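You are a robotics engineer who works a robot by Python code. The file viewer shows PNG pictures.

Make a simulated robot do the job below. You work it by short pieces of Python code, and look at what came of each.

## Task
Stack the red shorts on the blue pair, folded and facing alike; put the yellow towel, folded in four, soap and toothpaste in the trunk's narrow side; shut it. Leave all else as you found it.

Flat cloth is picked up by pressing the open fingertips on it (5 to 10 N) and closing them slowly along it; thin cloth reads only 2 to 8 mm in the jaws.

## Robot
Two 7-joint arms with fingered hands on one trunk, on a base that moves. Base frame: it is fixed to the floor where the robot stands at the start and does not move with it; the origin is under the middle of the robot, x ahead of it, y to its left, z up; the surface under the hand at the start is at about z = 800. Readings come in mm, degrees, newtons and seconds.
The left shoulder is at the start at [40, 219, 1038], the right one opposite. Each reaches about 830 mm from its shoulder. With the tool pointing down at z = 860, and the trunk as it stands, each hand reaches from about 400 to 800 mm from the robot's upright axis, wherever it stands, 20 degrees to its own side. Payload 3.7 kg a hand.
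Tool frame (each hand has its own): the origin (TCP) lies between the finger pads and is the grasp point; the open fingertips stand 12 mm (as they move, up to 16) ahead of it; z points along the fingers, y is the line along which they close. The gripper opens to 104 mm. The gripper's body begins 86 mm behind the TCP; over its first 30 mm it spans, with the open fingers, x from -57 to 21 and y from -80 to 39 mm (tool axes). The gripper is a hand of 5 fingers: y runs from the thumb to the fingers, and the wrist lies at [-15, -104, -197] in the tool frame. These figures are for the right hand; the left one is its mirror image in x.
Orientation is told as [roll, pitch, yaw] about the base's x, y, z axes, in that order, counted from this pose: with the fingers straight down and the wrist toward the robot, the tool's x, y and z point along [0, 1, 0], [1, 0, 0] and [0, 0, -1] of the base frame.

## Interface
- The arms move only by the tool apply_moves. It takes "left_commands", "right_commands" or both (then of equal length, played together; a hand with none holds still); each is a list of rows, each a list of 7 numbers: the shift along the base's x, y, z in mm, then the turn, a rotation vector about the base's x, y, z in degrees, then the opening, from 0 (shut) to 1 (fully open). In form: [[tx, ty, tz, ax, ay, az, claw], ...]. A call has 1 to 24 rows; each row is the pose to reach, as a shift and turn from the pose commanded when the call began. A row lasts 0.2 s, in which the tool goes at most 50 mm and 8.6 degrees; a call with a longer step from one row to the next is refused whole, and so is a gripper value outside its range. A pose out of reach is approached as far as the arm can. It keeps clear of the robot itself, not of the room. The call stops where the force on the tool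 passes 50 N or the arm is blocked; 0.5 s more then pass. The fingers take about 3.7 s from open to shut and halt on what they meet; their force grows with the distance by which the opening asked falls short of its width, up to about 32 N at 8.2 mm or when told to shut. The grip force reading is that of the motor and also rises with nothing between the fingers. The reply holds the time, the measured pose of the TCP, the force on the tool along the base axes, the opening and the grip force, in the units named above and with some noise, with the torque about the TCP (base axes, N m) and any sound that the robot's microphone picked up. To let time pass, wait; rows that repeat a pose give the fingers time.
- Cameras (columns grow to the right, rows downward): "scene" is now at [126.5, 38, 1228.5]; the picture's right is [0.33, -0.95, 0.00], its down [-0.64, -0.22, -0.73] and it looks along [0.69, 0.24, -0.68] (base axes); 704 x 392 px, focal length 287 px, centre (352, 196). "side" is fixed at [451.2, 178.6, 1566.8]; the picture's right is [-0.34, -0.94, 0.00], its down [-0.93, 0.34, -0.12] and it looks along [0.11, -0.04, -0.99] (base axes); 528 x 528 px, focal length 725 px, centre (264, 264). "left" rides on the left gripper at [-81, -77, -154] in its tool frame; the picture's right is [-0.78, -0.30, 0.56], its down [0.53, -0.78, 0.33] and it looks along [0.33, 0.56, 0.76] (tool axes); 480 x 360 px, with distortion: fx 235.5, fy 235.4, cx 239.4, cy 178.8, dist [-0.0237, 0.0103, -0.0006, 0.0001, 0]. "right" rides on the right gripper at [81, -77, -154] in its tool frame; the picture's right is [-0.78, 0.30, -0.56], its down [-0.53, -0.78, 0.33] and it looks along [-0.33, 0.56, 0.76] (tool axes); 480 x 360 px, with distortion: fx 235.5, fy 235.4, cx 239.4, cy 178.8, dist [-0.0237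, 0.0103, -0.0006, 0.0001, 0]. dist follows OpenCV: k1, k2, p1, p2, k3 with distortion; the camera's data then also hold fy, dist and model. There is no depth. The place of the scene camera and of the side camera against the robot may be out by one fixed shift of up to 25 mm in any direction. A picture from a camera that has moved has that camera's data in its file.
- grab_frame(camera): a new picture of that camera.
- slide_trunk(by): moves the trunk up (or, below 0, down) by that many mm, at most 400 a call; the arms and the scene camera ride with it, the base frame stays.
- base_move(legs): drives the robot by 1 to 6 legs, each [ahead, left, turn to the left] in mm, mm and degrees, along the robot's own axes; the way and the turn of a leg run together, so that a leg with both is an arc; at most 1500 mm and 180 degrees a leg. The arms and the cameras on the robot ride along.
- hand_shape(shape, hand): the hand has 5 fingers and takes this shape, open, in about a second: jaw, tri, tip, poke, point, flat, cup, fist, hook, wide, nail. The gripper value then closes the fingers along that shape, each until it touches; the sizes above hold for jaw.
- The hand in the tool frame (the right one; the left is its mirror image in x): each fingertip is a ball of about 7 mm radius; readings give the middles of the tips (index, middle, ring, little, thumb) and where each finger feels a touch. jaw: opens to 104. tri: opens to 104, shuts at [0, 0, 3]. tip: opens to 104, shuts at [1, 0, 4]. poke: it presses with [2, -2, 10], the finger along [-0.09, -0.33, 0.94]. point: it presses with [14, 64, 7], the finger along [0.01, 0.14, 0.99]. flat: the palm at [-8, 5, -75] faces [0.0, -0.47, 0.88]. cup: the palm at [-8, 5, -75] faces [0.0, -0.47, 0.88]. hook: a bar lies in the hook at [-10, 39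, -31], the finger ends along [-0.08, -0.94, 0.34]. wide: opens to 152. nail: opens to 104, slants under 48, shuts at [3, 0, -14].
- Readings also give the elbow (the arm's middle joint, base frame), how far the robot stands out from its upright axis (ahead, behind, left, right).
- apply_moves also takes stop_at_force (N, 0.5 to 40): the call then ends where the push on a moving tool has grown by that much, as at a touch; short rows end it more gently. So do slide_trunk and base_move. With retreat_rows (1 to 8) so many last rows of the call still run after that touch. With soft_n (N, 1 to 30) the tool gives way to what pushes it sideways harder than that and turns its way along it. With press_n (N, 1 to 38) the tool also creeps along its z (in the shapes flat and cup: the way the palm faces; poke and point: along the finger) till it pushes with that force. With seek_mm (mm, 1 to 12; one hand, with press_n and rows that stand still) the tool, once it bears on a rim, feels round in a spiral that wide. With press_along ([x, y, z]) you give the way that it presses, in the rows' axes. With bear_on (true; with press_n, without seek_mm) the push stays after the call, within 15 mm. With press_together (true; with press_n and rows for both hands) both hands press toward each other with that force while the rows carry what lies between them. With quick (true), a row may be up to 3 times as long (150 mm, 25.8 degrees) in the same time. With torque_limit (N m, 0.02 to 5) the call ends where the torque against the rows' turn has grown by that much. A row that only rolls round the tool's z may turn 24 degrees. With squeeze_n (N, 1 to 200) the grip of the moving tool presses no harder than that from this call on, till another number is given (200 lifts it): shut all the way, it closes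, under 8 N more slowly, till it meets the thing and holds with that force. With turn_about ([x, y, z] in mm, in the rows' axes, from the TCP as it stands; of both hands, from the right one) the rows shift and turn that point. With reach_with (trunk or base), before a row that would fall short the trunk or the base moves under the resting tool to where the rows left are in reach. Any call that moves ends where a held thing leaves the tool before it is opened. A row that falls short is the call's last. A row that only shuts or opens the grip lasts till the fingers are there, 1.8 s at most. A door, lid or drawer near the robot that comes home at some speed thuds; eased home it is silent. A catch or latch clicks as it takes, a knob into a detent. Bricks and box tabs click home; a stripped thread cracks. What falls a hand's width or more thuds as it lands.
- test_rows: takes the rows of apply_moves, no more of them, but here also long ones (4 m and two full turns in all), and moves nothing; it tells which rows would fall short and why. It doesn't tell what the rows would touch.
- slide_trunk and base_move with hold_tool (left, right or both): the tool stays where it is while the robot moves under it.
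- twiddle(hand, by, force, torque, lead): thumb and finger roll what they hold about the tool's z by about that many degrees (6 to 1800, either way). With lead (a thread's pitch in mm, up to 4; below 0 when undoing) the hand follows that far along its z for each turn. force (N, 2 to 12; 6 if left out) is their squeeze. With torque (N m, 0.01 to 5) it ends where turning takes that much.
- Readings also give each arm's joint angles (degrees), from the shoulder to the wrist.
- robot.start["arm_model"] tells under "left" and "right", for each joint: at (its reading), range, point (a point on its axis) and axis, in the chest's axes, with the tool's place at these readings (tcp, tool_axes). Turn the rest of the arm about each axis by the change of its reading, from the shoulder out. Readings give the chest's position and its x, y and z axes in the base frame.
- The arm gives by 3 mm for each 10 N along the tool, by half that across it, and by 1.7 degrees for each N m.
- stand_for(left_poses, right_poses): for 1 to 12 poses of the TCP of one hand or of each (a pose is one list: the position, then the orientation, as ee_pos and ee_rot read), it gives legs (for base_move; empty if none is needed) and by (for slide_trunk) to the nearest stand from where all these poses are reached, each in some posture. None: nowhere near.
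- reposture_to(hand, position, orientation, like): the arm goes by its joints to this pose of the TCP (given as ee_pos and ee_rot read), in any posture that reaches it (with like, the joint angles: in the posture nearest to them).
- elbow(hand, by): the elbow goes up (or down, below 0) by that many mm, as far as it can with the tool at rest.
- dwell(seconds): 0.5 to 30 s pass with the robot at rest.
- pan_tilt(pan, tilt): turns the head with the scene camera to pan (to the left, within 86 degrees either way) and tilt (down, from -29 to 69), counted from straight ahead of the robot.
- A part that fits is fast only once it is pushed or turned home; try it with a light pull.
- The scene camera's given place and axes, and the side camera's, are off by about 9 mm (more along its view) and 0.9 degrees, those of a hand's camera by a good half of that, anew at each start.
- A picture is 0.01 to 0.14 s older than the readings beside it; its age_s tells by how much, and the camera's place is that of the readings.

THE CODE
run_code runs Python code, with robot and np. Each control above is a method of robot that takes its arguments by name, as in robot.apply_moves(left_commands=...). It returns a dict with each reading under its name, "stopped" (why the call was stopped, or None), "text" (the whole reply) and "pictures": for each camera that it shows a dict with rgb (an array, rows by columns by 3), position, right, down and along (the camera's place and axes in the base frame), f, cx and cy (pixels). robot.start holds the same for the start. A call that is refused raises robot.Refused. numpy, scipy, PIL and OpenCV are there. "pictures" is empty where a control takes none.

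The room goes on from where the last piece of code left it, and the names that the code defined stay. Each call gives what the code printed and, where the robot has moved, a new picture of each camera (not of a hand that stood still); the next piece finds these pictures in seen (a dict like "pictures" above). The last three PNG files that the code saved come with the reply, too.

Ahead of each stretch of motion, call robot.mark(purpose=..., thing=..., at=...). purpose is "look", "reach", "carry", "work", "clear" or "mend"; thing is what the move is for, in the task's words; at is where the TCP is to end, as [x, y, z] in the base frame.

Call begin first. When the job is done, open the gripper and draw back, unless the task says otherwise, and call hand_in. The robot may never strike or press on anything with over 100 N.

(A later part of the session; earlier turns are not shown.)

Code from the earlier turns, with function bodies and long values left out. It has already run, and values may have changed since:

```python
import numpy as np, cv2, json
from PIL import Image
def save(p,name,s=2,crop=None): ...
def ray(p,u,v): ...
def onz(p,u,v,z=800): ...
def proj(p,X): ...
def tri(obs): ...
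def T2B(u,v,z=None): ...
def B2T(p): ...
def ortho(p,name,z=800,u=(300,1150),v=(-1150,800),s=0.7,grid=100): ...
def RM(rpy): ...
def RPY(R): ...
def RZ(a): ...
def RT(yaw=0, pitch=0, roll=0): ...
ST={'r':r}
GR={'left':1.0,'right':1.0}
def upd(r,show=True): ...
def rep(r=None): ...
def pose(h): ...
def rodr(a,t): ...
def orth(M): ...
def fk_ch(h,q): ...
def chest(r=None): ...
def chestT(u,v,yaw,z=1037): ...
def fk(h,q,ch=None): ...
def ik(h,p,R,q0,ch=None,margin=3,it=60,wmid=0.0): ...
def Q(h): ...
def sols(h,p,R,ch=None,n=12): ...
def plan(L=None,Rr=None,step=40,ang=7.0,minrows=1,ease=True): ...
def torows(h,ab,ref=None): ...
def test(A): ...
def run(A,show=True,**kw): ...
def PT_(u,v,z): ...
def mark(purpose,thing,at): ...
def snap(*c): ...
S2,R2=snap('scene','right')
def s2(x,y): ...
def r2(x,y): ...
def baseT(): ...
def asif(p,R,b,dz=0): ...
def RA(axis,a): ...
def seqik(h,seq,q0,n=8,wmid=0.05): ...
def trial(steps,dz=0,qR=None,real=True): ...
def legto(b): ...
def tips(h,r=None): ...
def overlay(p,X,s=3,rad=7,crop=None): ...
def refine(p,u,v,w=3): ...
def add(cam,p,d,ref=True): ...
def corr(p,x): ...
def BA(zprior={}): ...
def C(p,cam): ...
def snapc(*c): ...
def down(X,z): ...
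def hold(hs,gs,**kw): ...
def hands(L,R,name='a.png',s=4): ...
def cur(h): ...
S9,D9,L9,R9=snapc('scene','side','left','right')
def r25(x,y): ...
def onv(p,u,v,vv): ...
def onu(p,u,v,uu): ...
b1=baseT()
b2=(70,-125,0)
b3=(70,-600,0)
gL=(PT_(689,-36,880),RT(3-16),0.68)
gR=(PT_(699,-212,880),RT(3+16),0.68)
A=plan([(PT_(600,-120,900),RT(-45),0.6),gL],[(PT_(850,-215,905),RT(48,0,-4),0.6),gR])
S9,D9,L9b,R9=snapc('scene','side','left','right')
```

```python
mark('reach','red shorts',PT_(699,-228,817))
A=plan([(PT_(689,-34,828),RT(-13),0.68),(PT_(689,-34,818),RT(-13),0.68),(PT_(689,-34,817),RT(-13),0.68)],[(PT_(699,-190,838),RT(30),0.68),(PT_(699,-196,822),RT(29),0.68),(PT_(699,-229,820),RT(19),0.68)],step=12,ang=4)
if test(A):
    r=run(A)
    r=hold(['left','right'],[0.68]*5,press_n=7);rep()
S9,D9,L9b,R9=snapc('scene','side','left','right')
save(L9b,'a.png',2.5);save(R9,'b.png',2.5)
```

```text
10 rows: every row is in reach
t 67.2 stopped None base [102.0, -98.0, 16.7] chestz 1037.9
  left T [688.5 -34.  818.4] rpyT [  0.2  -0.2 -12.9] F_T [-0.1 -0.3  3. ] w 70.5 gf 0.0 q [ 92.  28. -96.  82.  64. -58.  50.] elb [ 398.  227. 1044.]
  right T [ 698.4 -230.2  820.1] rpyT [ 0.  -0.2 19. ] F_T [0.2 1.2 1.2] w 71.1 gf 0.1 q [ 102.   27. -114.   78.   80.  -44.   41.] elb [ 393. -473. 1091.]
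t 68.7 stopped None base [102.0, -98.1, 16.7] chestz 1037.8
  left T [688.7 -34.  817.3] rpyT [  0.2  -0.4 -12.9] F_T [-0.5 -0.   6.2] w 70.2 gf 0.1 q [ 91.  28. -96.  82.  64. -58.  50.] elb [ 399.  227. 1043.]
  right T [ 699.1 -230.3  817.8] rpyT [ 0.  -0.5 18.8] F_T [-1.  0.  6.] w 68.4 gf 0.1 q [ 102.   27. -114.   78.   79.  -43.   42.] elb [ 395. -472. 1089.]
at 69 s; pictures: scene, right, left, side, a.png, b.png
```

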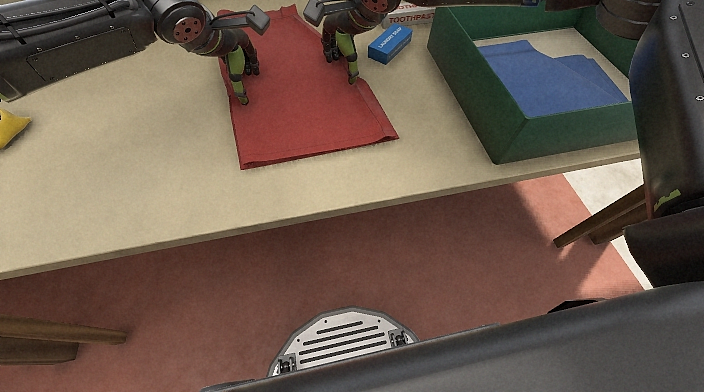

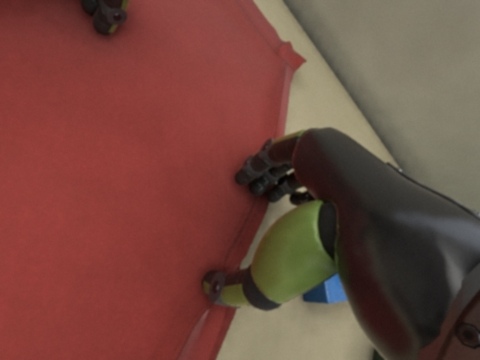

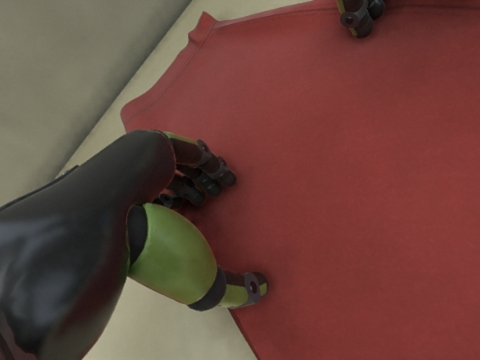

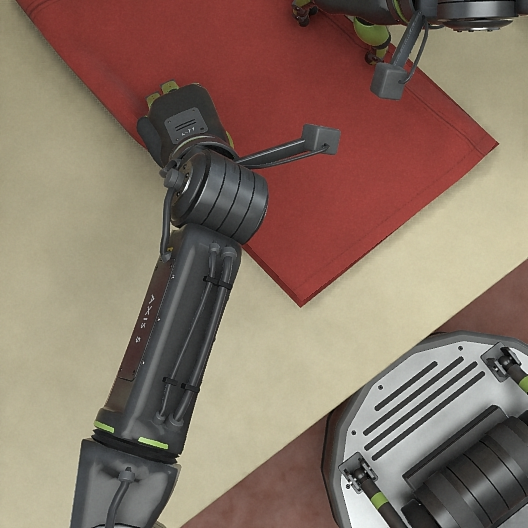

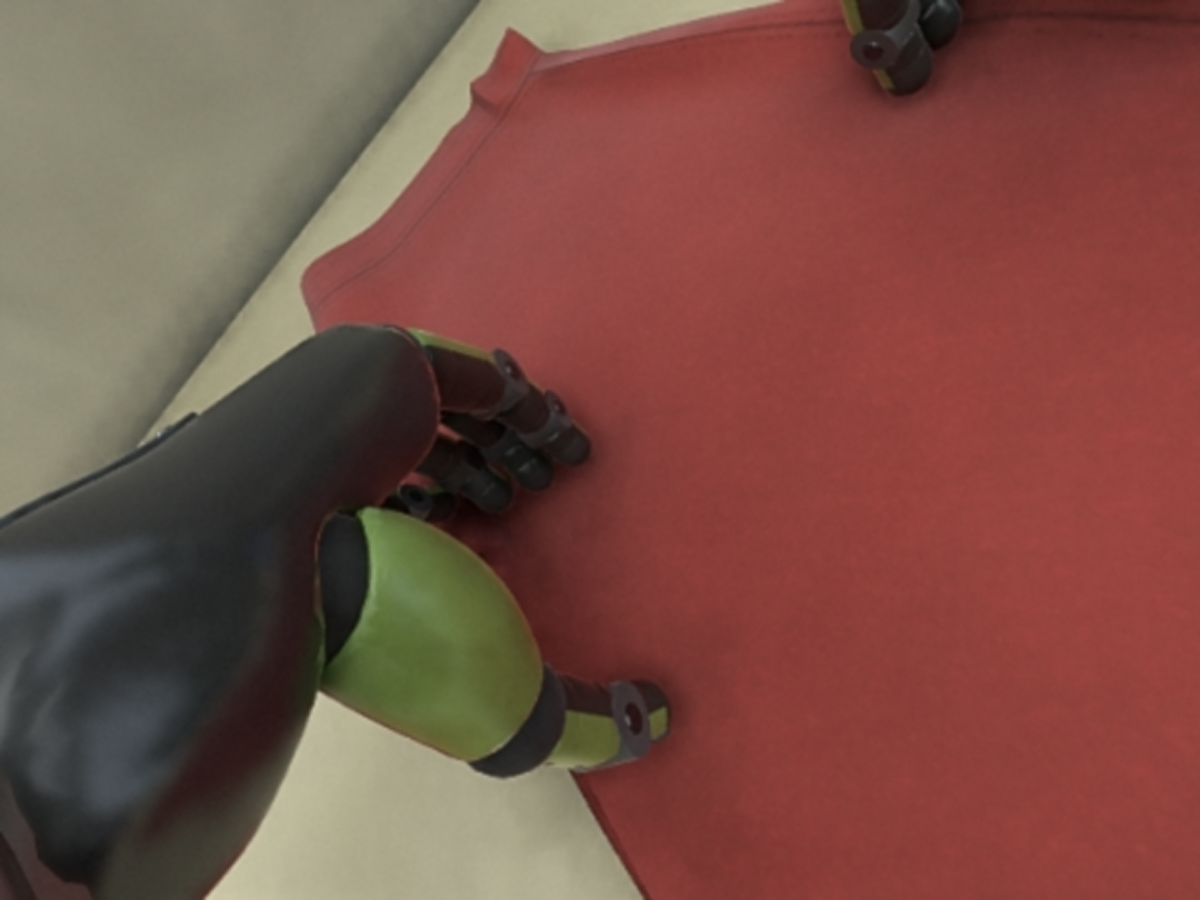

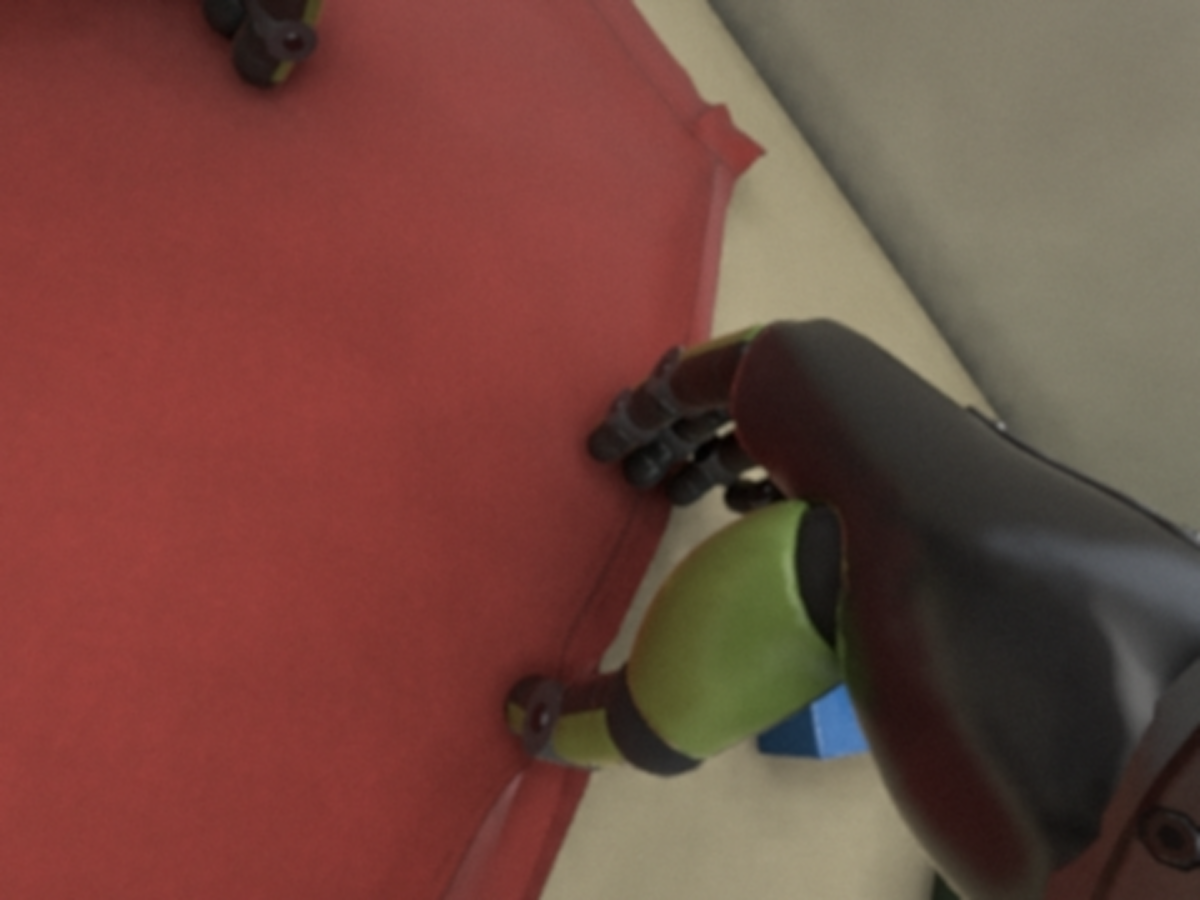

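```python
mark('work','red shorts',pose('right')[0])
r=hold(['left','right'],list(np.linspace(0.68,0,15))[1:]+[0],press_n=8);rep()
S9,D9,L9b,R9=snapc('scene','side','left','right')
hands(L9b,R9);save(S9,'b.png',4,(190,0,440,190))
```

```text
t 78.0 stopped None base [102.0, -98.1, 16.7] chestz 1038.1
  left T [689.  -35.3 816.7] rpyT [ -0.1  -0.5 -13.2] F_T [-1.7  1.   9.4] w 5.7 gf 32.0 q [ 91.  28. -96.  81.  64. -57.  50.] elb [ 399.  226. 1041.]
  right T [ 699.6 -228.9  816.5] rpyT [ 0.1 -0.7 19. ] F_T [-0.6  0.6  8.4] w 10.2 gf 32.1 q [ 101.   27. -113.   78.   79.  -43.   41.] elb [ 395. -471. 1086.]
at 78 s; pictures: scene, right, left, side, a.png, b.png
```

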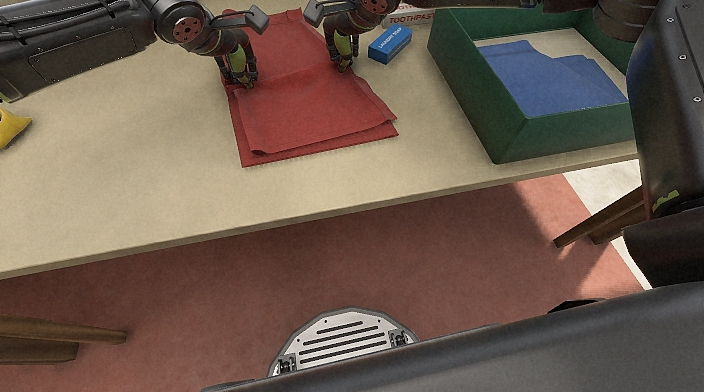

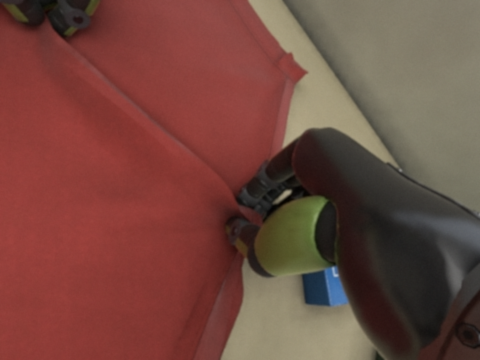

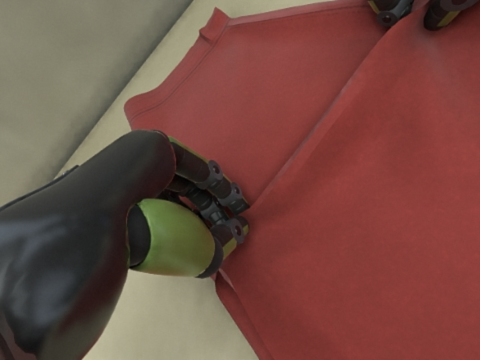

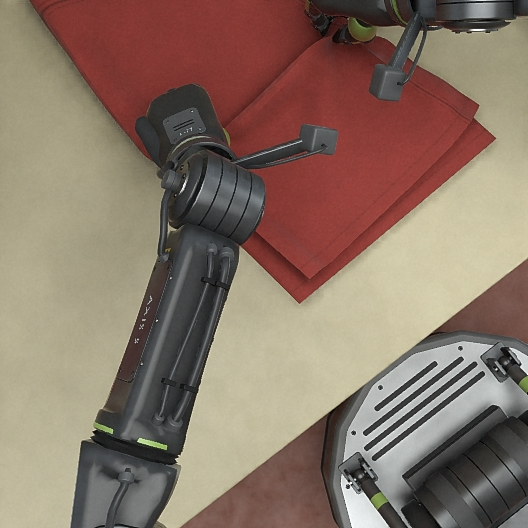

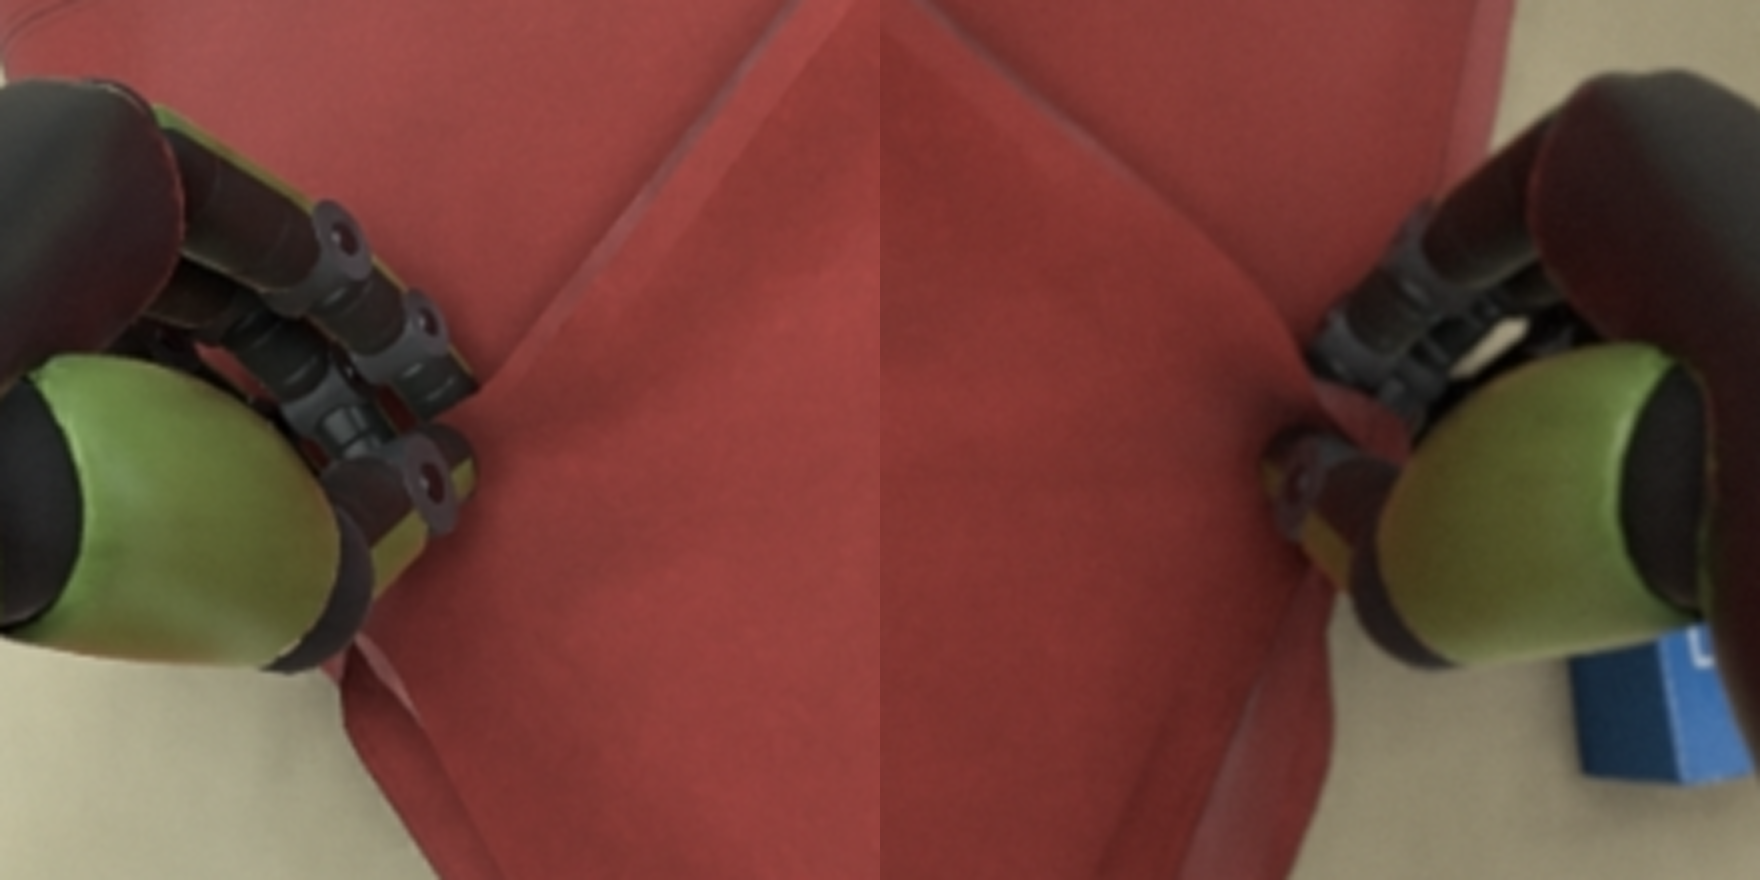

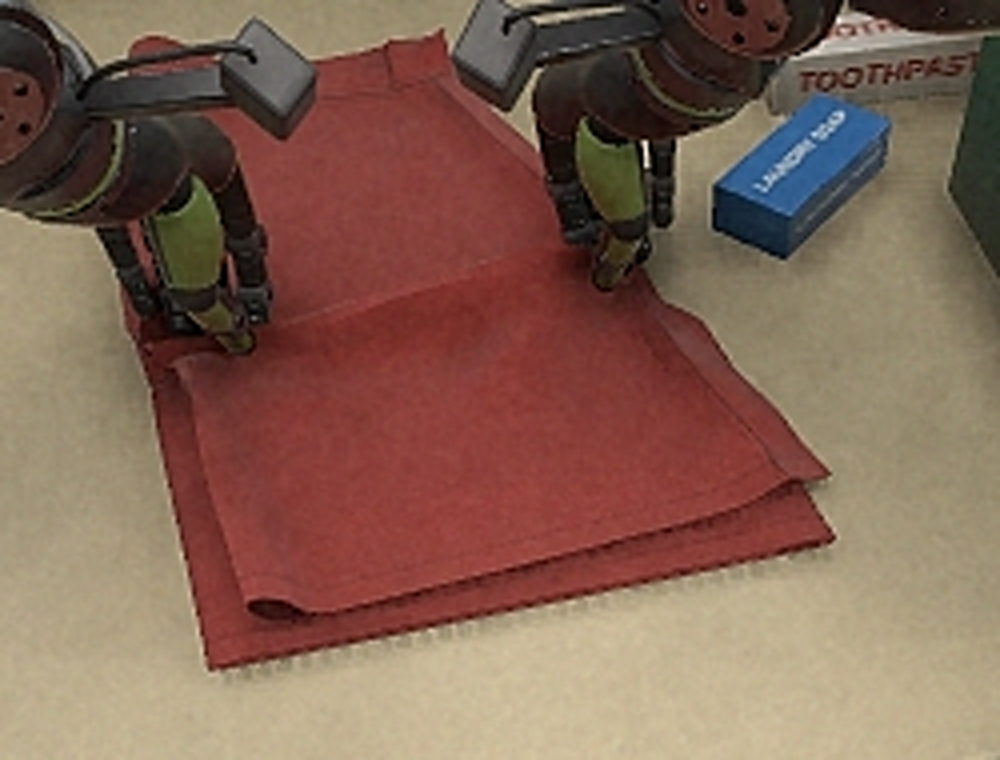

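```python
mark('carry','red shorts',PT_(699,-229,890))
pl,Rl=pose('left');pr,Rr_=pose('right')
A=plan([(pl+[0,0,75],Rl)],[(pr+[0,0,75],Rr_)],step=14);r=run(A)
S9,D9,L9b,R9=snapc('scene','side','left','right')
save(R9,'a.png',2.5);save(S9,'b.png',4,(190,0,440,190))
```

```text
t 80.3 stopped None base [102.0, -98.0, 16.7] chestz 1038.1
  left T [689.1 -33.7 885.5] rpyT [  0.   0. -13.] F_T [ 0.4 -0.8 -0.3] w 0.9 gf 32.6 q [ 97.  28. -92.  81.  70. -65.  46.] elb [ 397.  226. 1071.]
  right T [ 699.1 -230.2  885.8] rpyT [ 0.1 -0.1 19. ] F_T [ 0.2  0.6 -0.7] w 4.2 gf 31.8 q [ 106.   28. -108.   78.   85.  -51.   36.] elb [ 386. -476. 1114.]
at 80 s; pictures: scene, right, left, side, a.png, b.png
```

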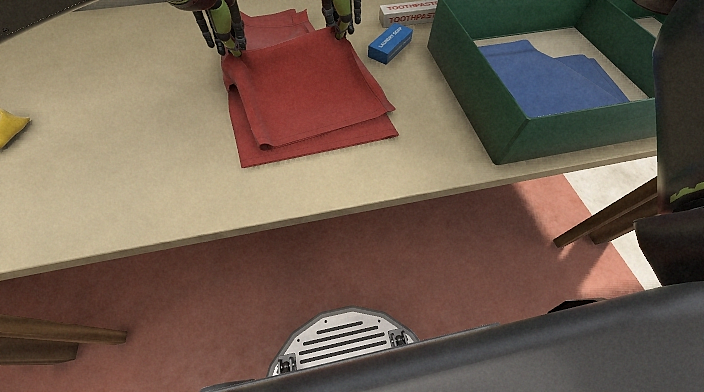

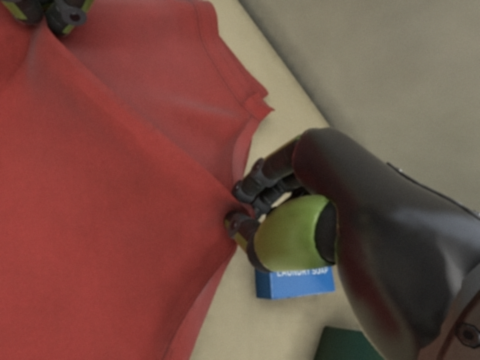

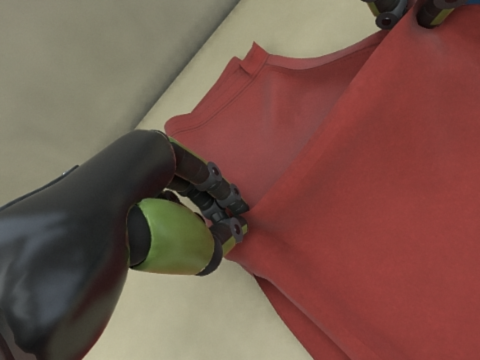

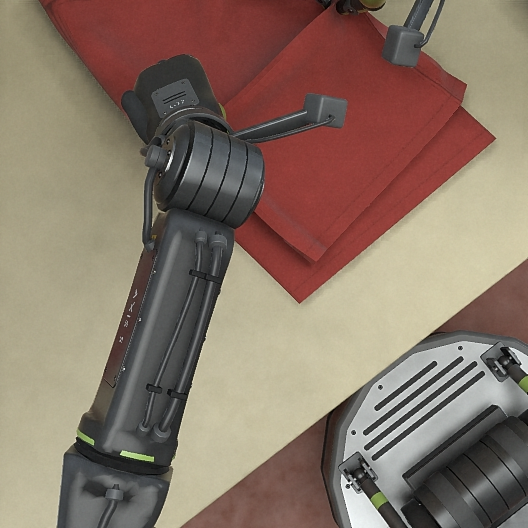

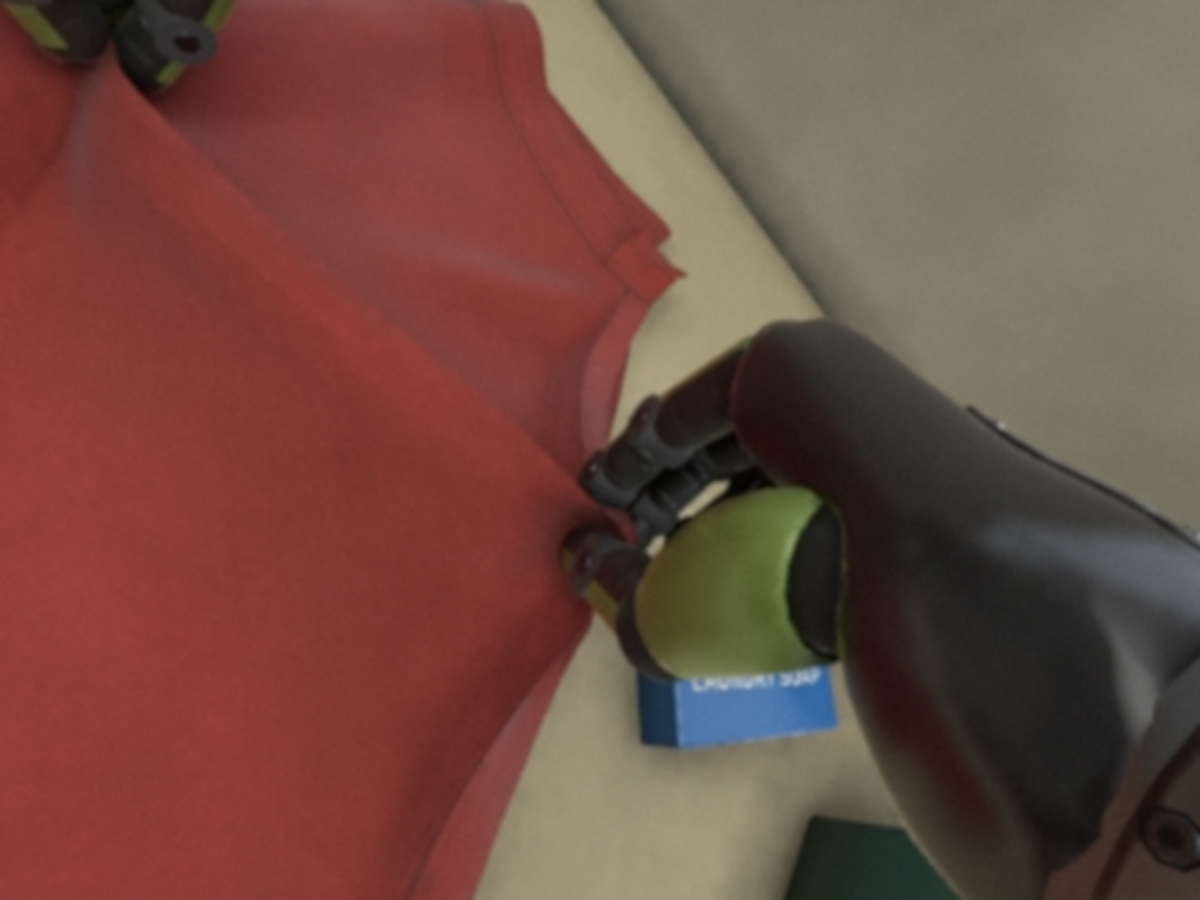

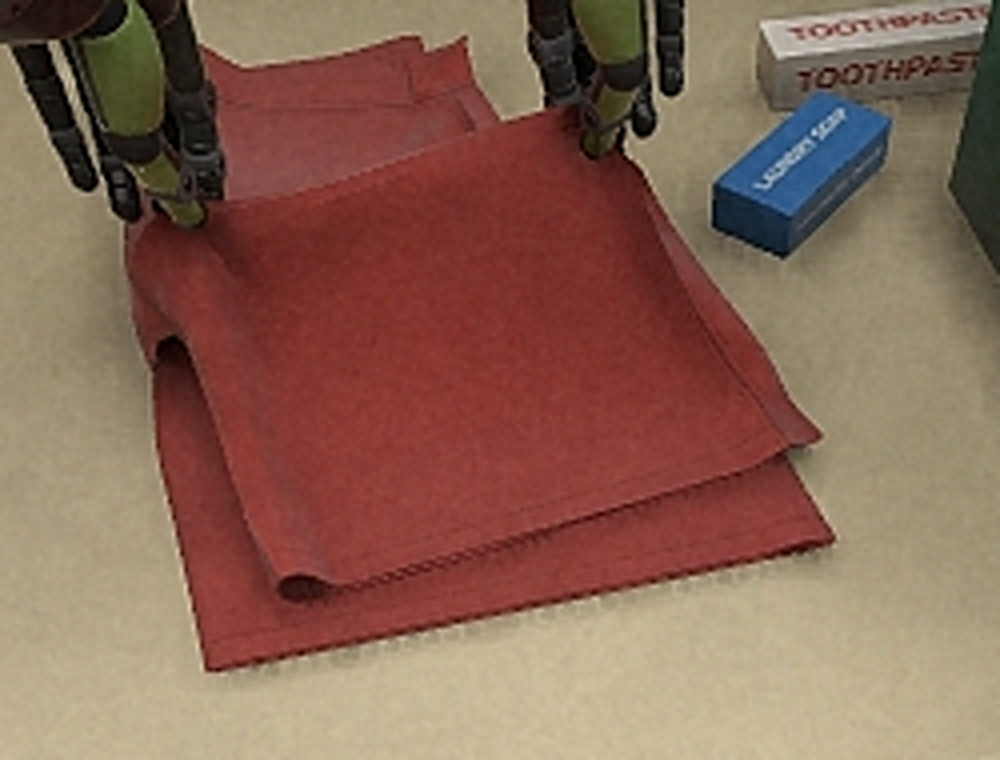

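```python
mark('mend','red shorts',PT_(692,-229,817))
A=plan([(PT_(679,-35,850),Rl),(PT_(682,-35,822),Rl)],[(PT_(689,-231,850),Rr_),(PT_(692,-231,822),Rr_)],step=16);r=run(A,show=False)
r=hold(['left','right'],[0,0,0],press_n=4)
r=hold(['left','right'],[0.15,0.3,0.45,0.6,0.75,0.87],press_n=4);rep()
S9,D9,L9b,R9=snapc('scene','side','left','right')
save(R9,'a.png',2.5);save(S9,'b.png',4,(190,0,440,190));ortho(D9,'c.png',z=810,u=(400,1000),v=(-400,200),s=1.5,grid=50)
```

```text
t 87.9 stopped None base [102.0, -98.1, 16.7] chestz 1037.2
  left T [681.1 -35.6 818.4] rpyT [ -0.   -0.8 -13. ] F_T [-1.6 -0.1  6.9] w 90.0 gf 19.8 q [ 90.  29. -95.  84.  62. -59.  52.] elb [ 397.  232. 1038.]
  right T [ 691.5 -230.9  819.9] rpyT [-0.2 -0.7 18.9] F_T [-2.9 -1.   8.2] w 89.7 gf 20.9 q [ 101.   29. -112.   81.   77.  -45.   43.] elb [ 392. -479. 1087.]
at 89 s; pictures: scene, right, left, side, a.png, b.png, c.png
```

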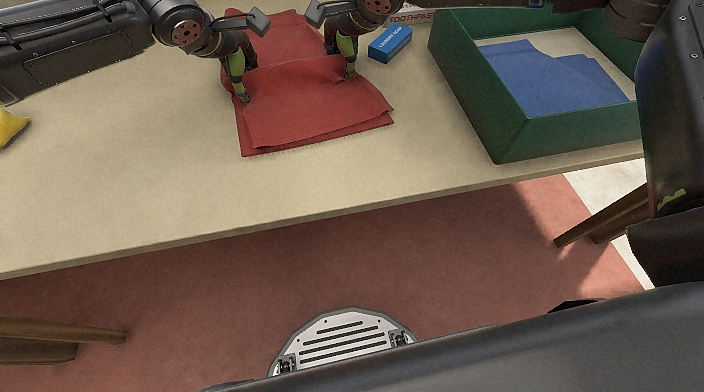

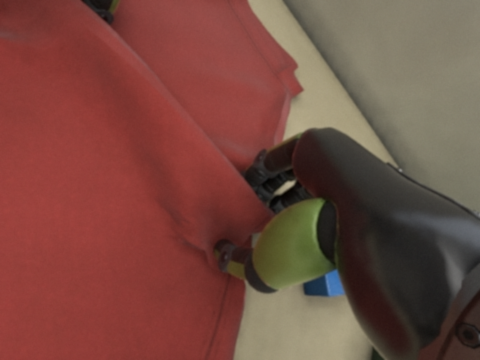

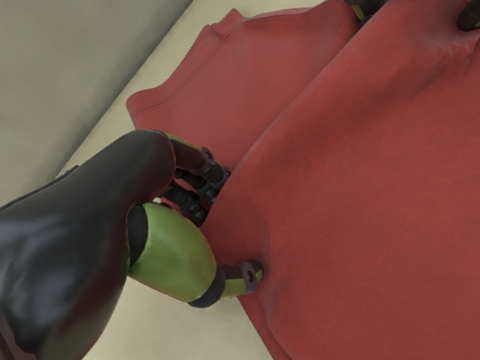

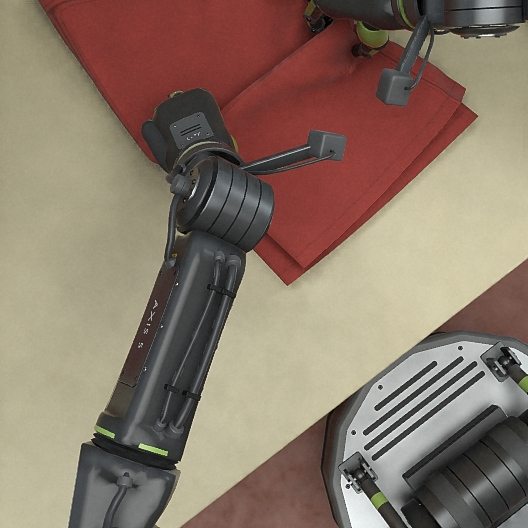

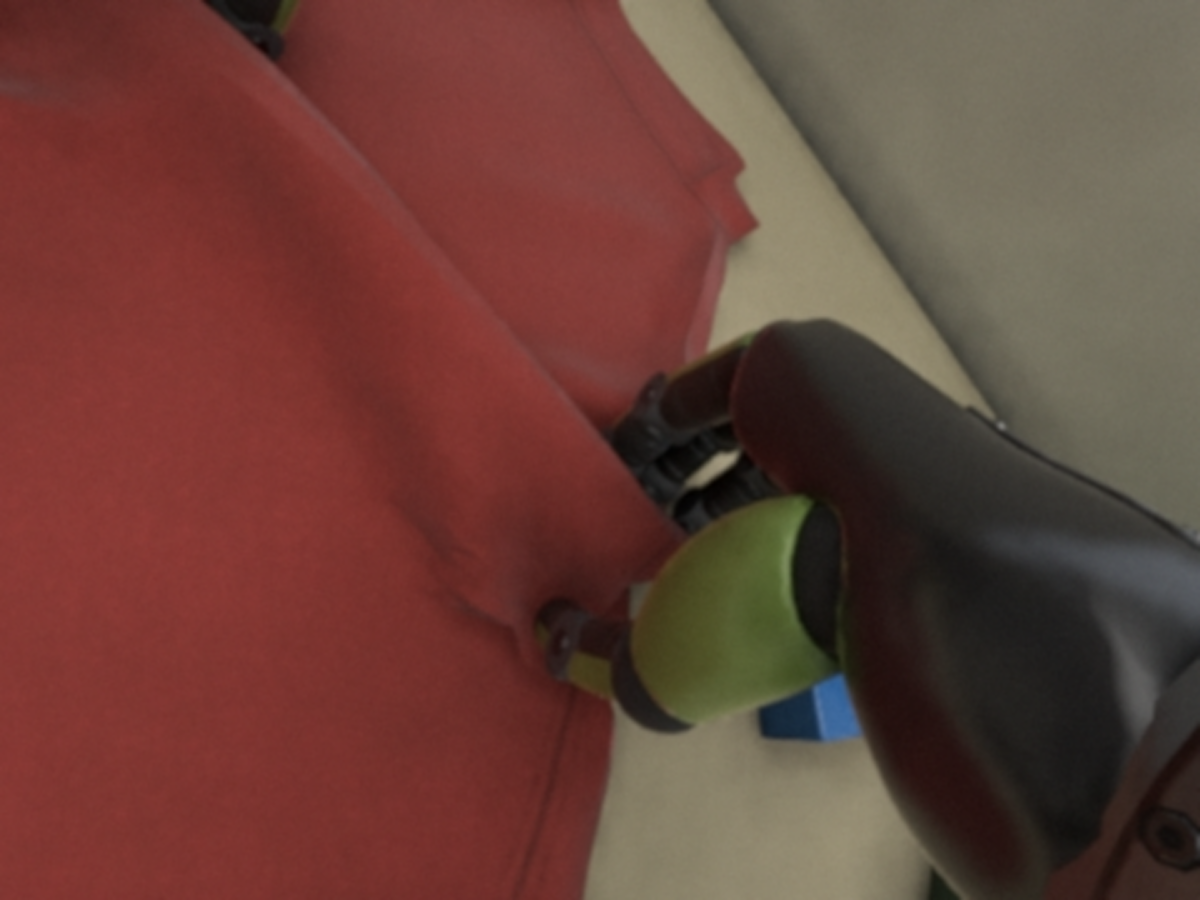

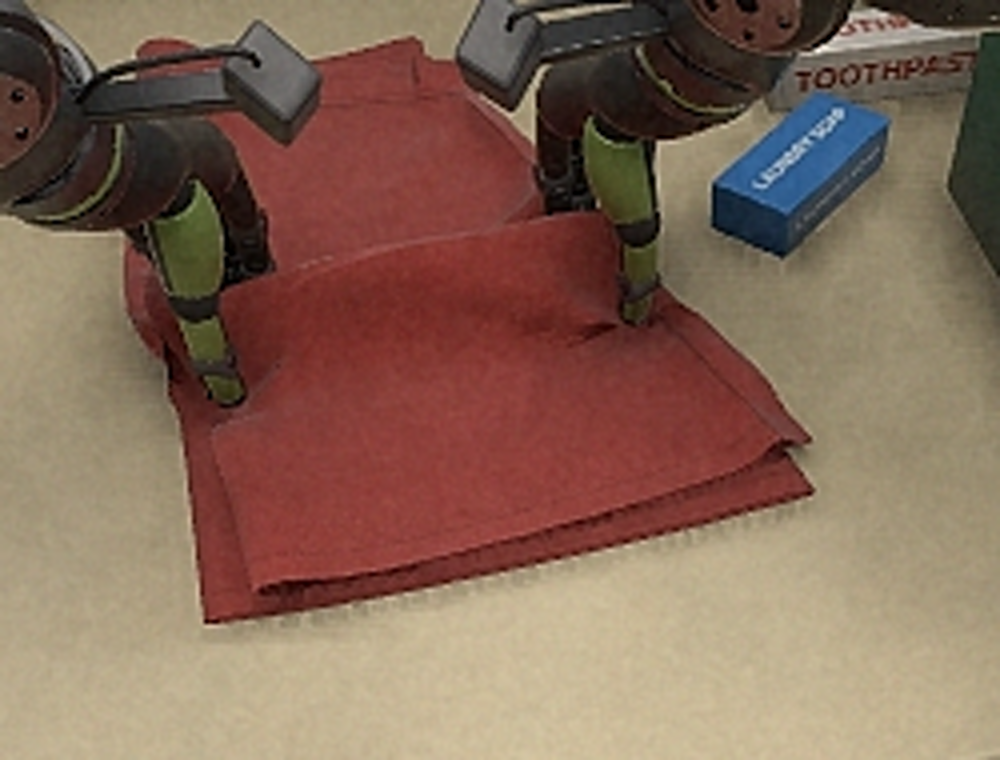

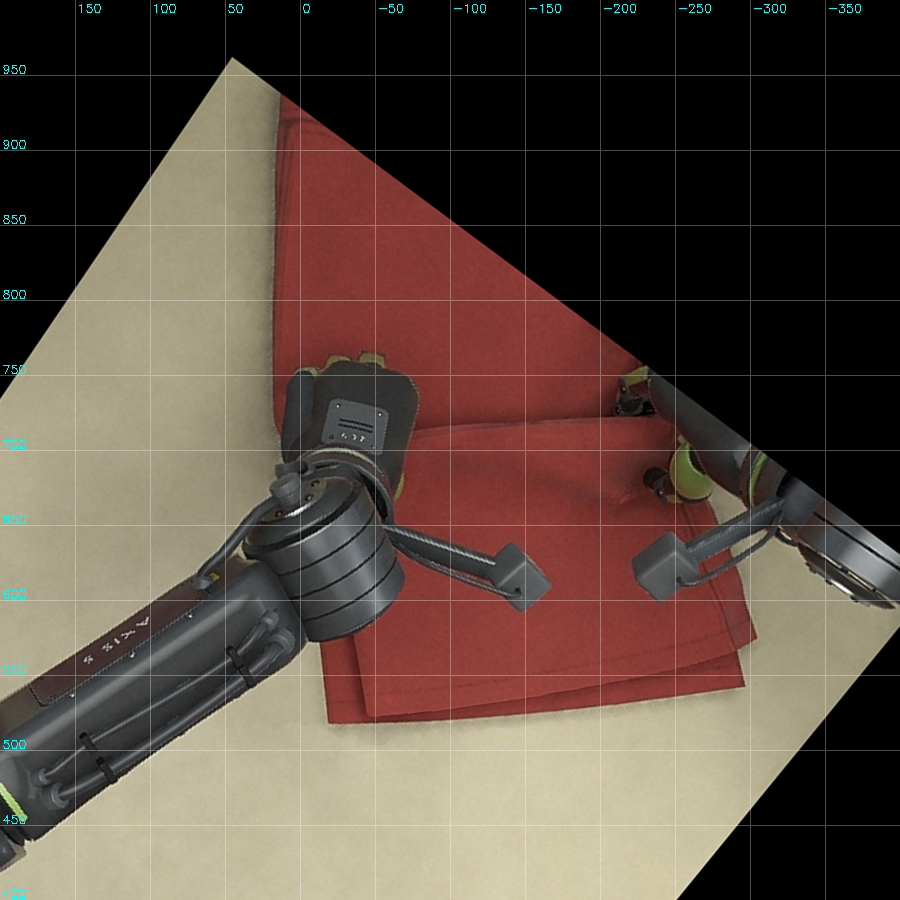

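```python
r=ST['r']
for h in('left','right'): print(r[h+'_fingertips'],[B2T(x) for x in tips(h)])
save(R9,'a.png',6,(200,170,330,300));save(S9,'b.png',8,(215,55,300,120));save(L9b,'c.png',5,(140,150,320,340))
```

```text
[[-5.8, 43.0, 4.8], [11.3, 46.9, 4.4], [26.9, 47.0, 0.7], [42.4, 47.5, -15.0], [0.0, -45.5, 4.8]] [array([721.7, -51. , 814.2]), array([729.4, -35.2, 814.7]), array([732.9, -20. , 818.4]), array([736.7,  -4.9, 834.1]), array([636.8, -25.4, 813. ])]
[[5.0, 42.0, 6.3], [-11.4, 46.0, 5.0], [-28.0, 47.6, 0.9], [-42.4, 47.7, -14.3], [0.0, -40.5, 6.4]] [array([ 729.7, -212.6,  814.1]), array([ 738.8, -226.8,  815.5]), array([ 745.7, -242. ,  819.7]), array([ 750.2, -255.6,  834.9]), array([ 653.3, -244. ,  813. ])]
at 89 s; pictures: a.png, b.png, c.png
```

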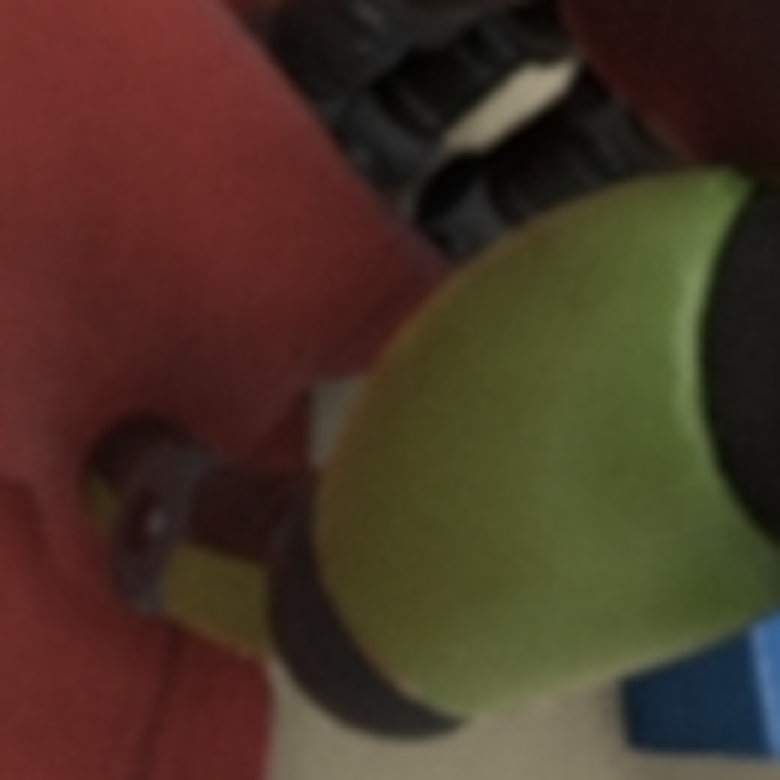

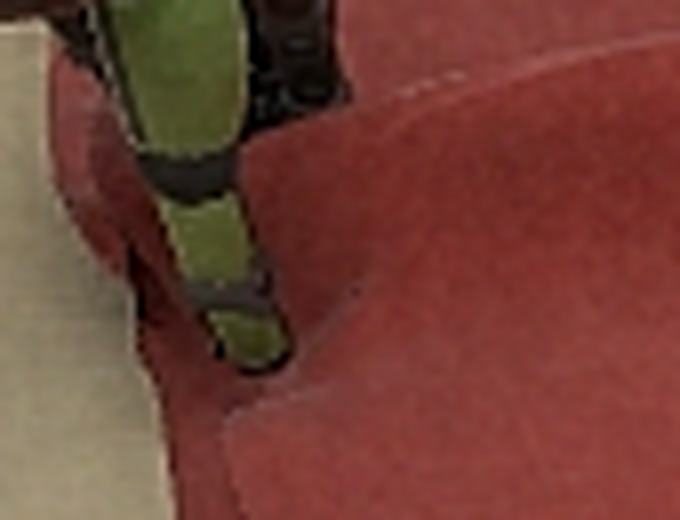

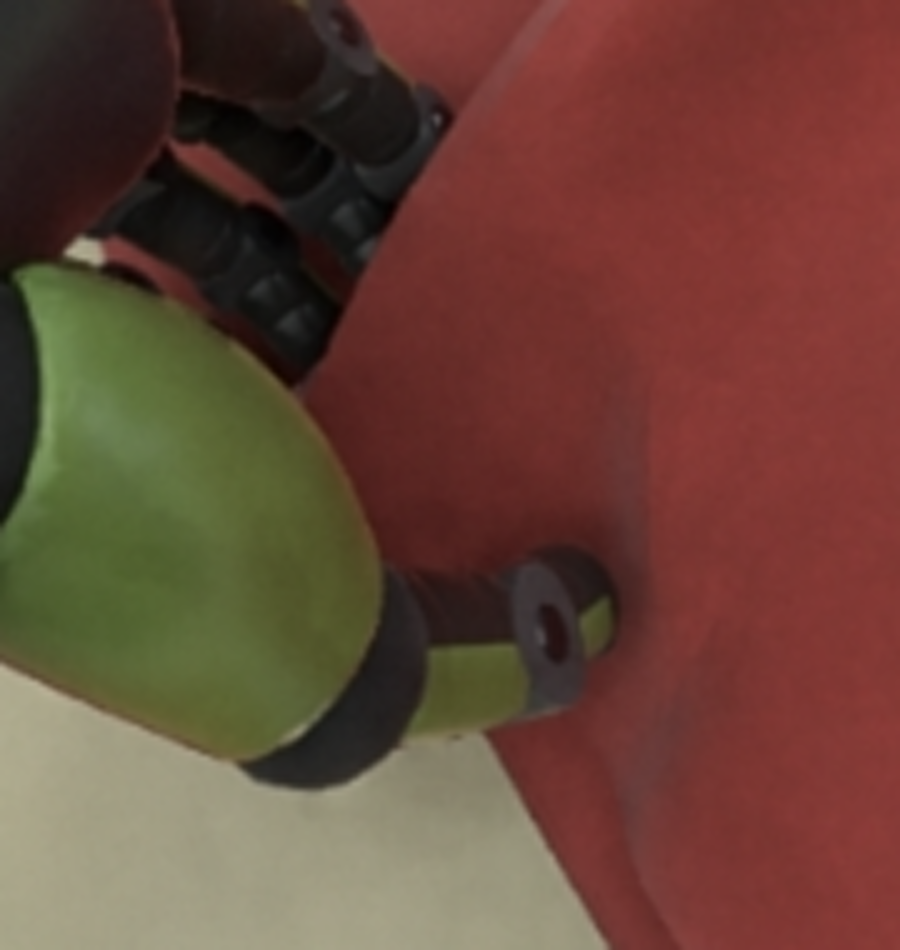

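```python
mark('mend','red shorts',PT_(705,-229,822))
def rel(h,lst):  # rows from (du,dv,dz,grip) in table axes
    return [[*map(float,T2B(a,b,c)),0,0,0,float(g)] for a,b,c,g in lst]
gs=np.linspace(0.8,0,11)[1:]
rowsL=[(0,0,6,0.8)]+[(18*min(1,(i+1)/7),0,6,g) for i,g in enumerate(gs)]+[(18,0,6,0)]
rowsR=[(0,0,5,0.8)]+[(13*min(1,(i+1)/7),2*min(1,(i+1)/7),5,g) for i,g in enumerate(gs)]+[(13,2,5,0)]
r=upd(robot.apply_moves(left_commands=rel('left',rowsL),right_commands=rel('right',rowsR)));GR.update(left=0,right=0)
S9,D9,L9b,R9=snapc('scene','side','left','right')
hands(L9b,R9);save(S9,'b.png',4,(190,0,440,190))
```

```text
t 92.6 stopped None base [102.0, -98.1, 16.7] chestz 1037.0
  left T [699.4 -36.  821.5] rpyT [ -0.   -0.5 -13. ] F_T [-0.6 -1.1  1. ] w 7.5 gf 31.9 q [ 90.  27. -94.  79.  64. -58.  48.] elb [ 401.  221. 1038.]
  right T [ 704.7 -229.6  822.1] rpyT [-0.2 -0.7 18.9] F_T [ 0.4 -0.1  1.8] w 9.6 gf 31.8 q [ 100.   27. -111.   77.   79.  -45.   40.] elb [ 395. -471. 1084.]
at 93 s; pictures: scene, right, left, side, a.png, b.png
```

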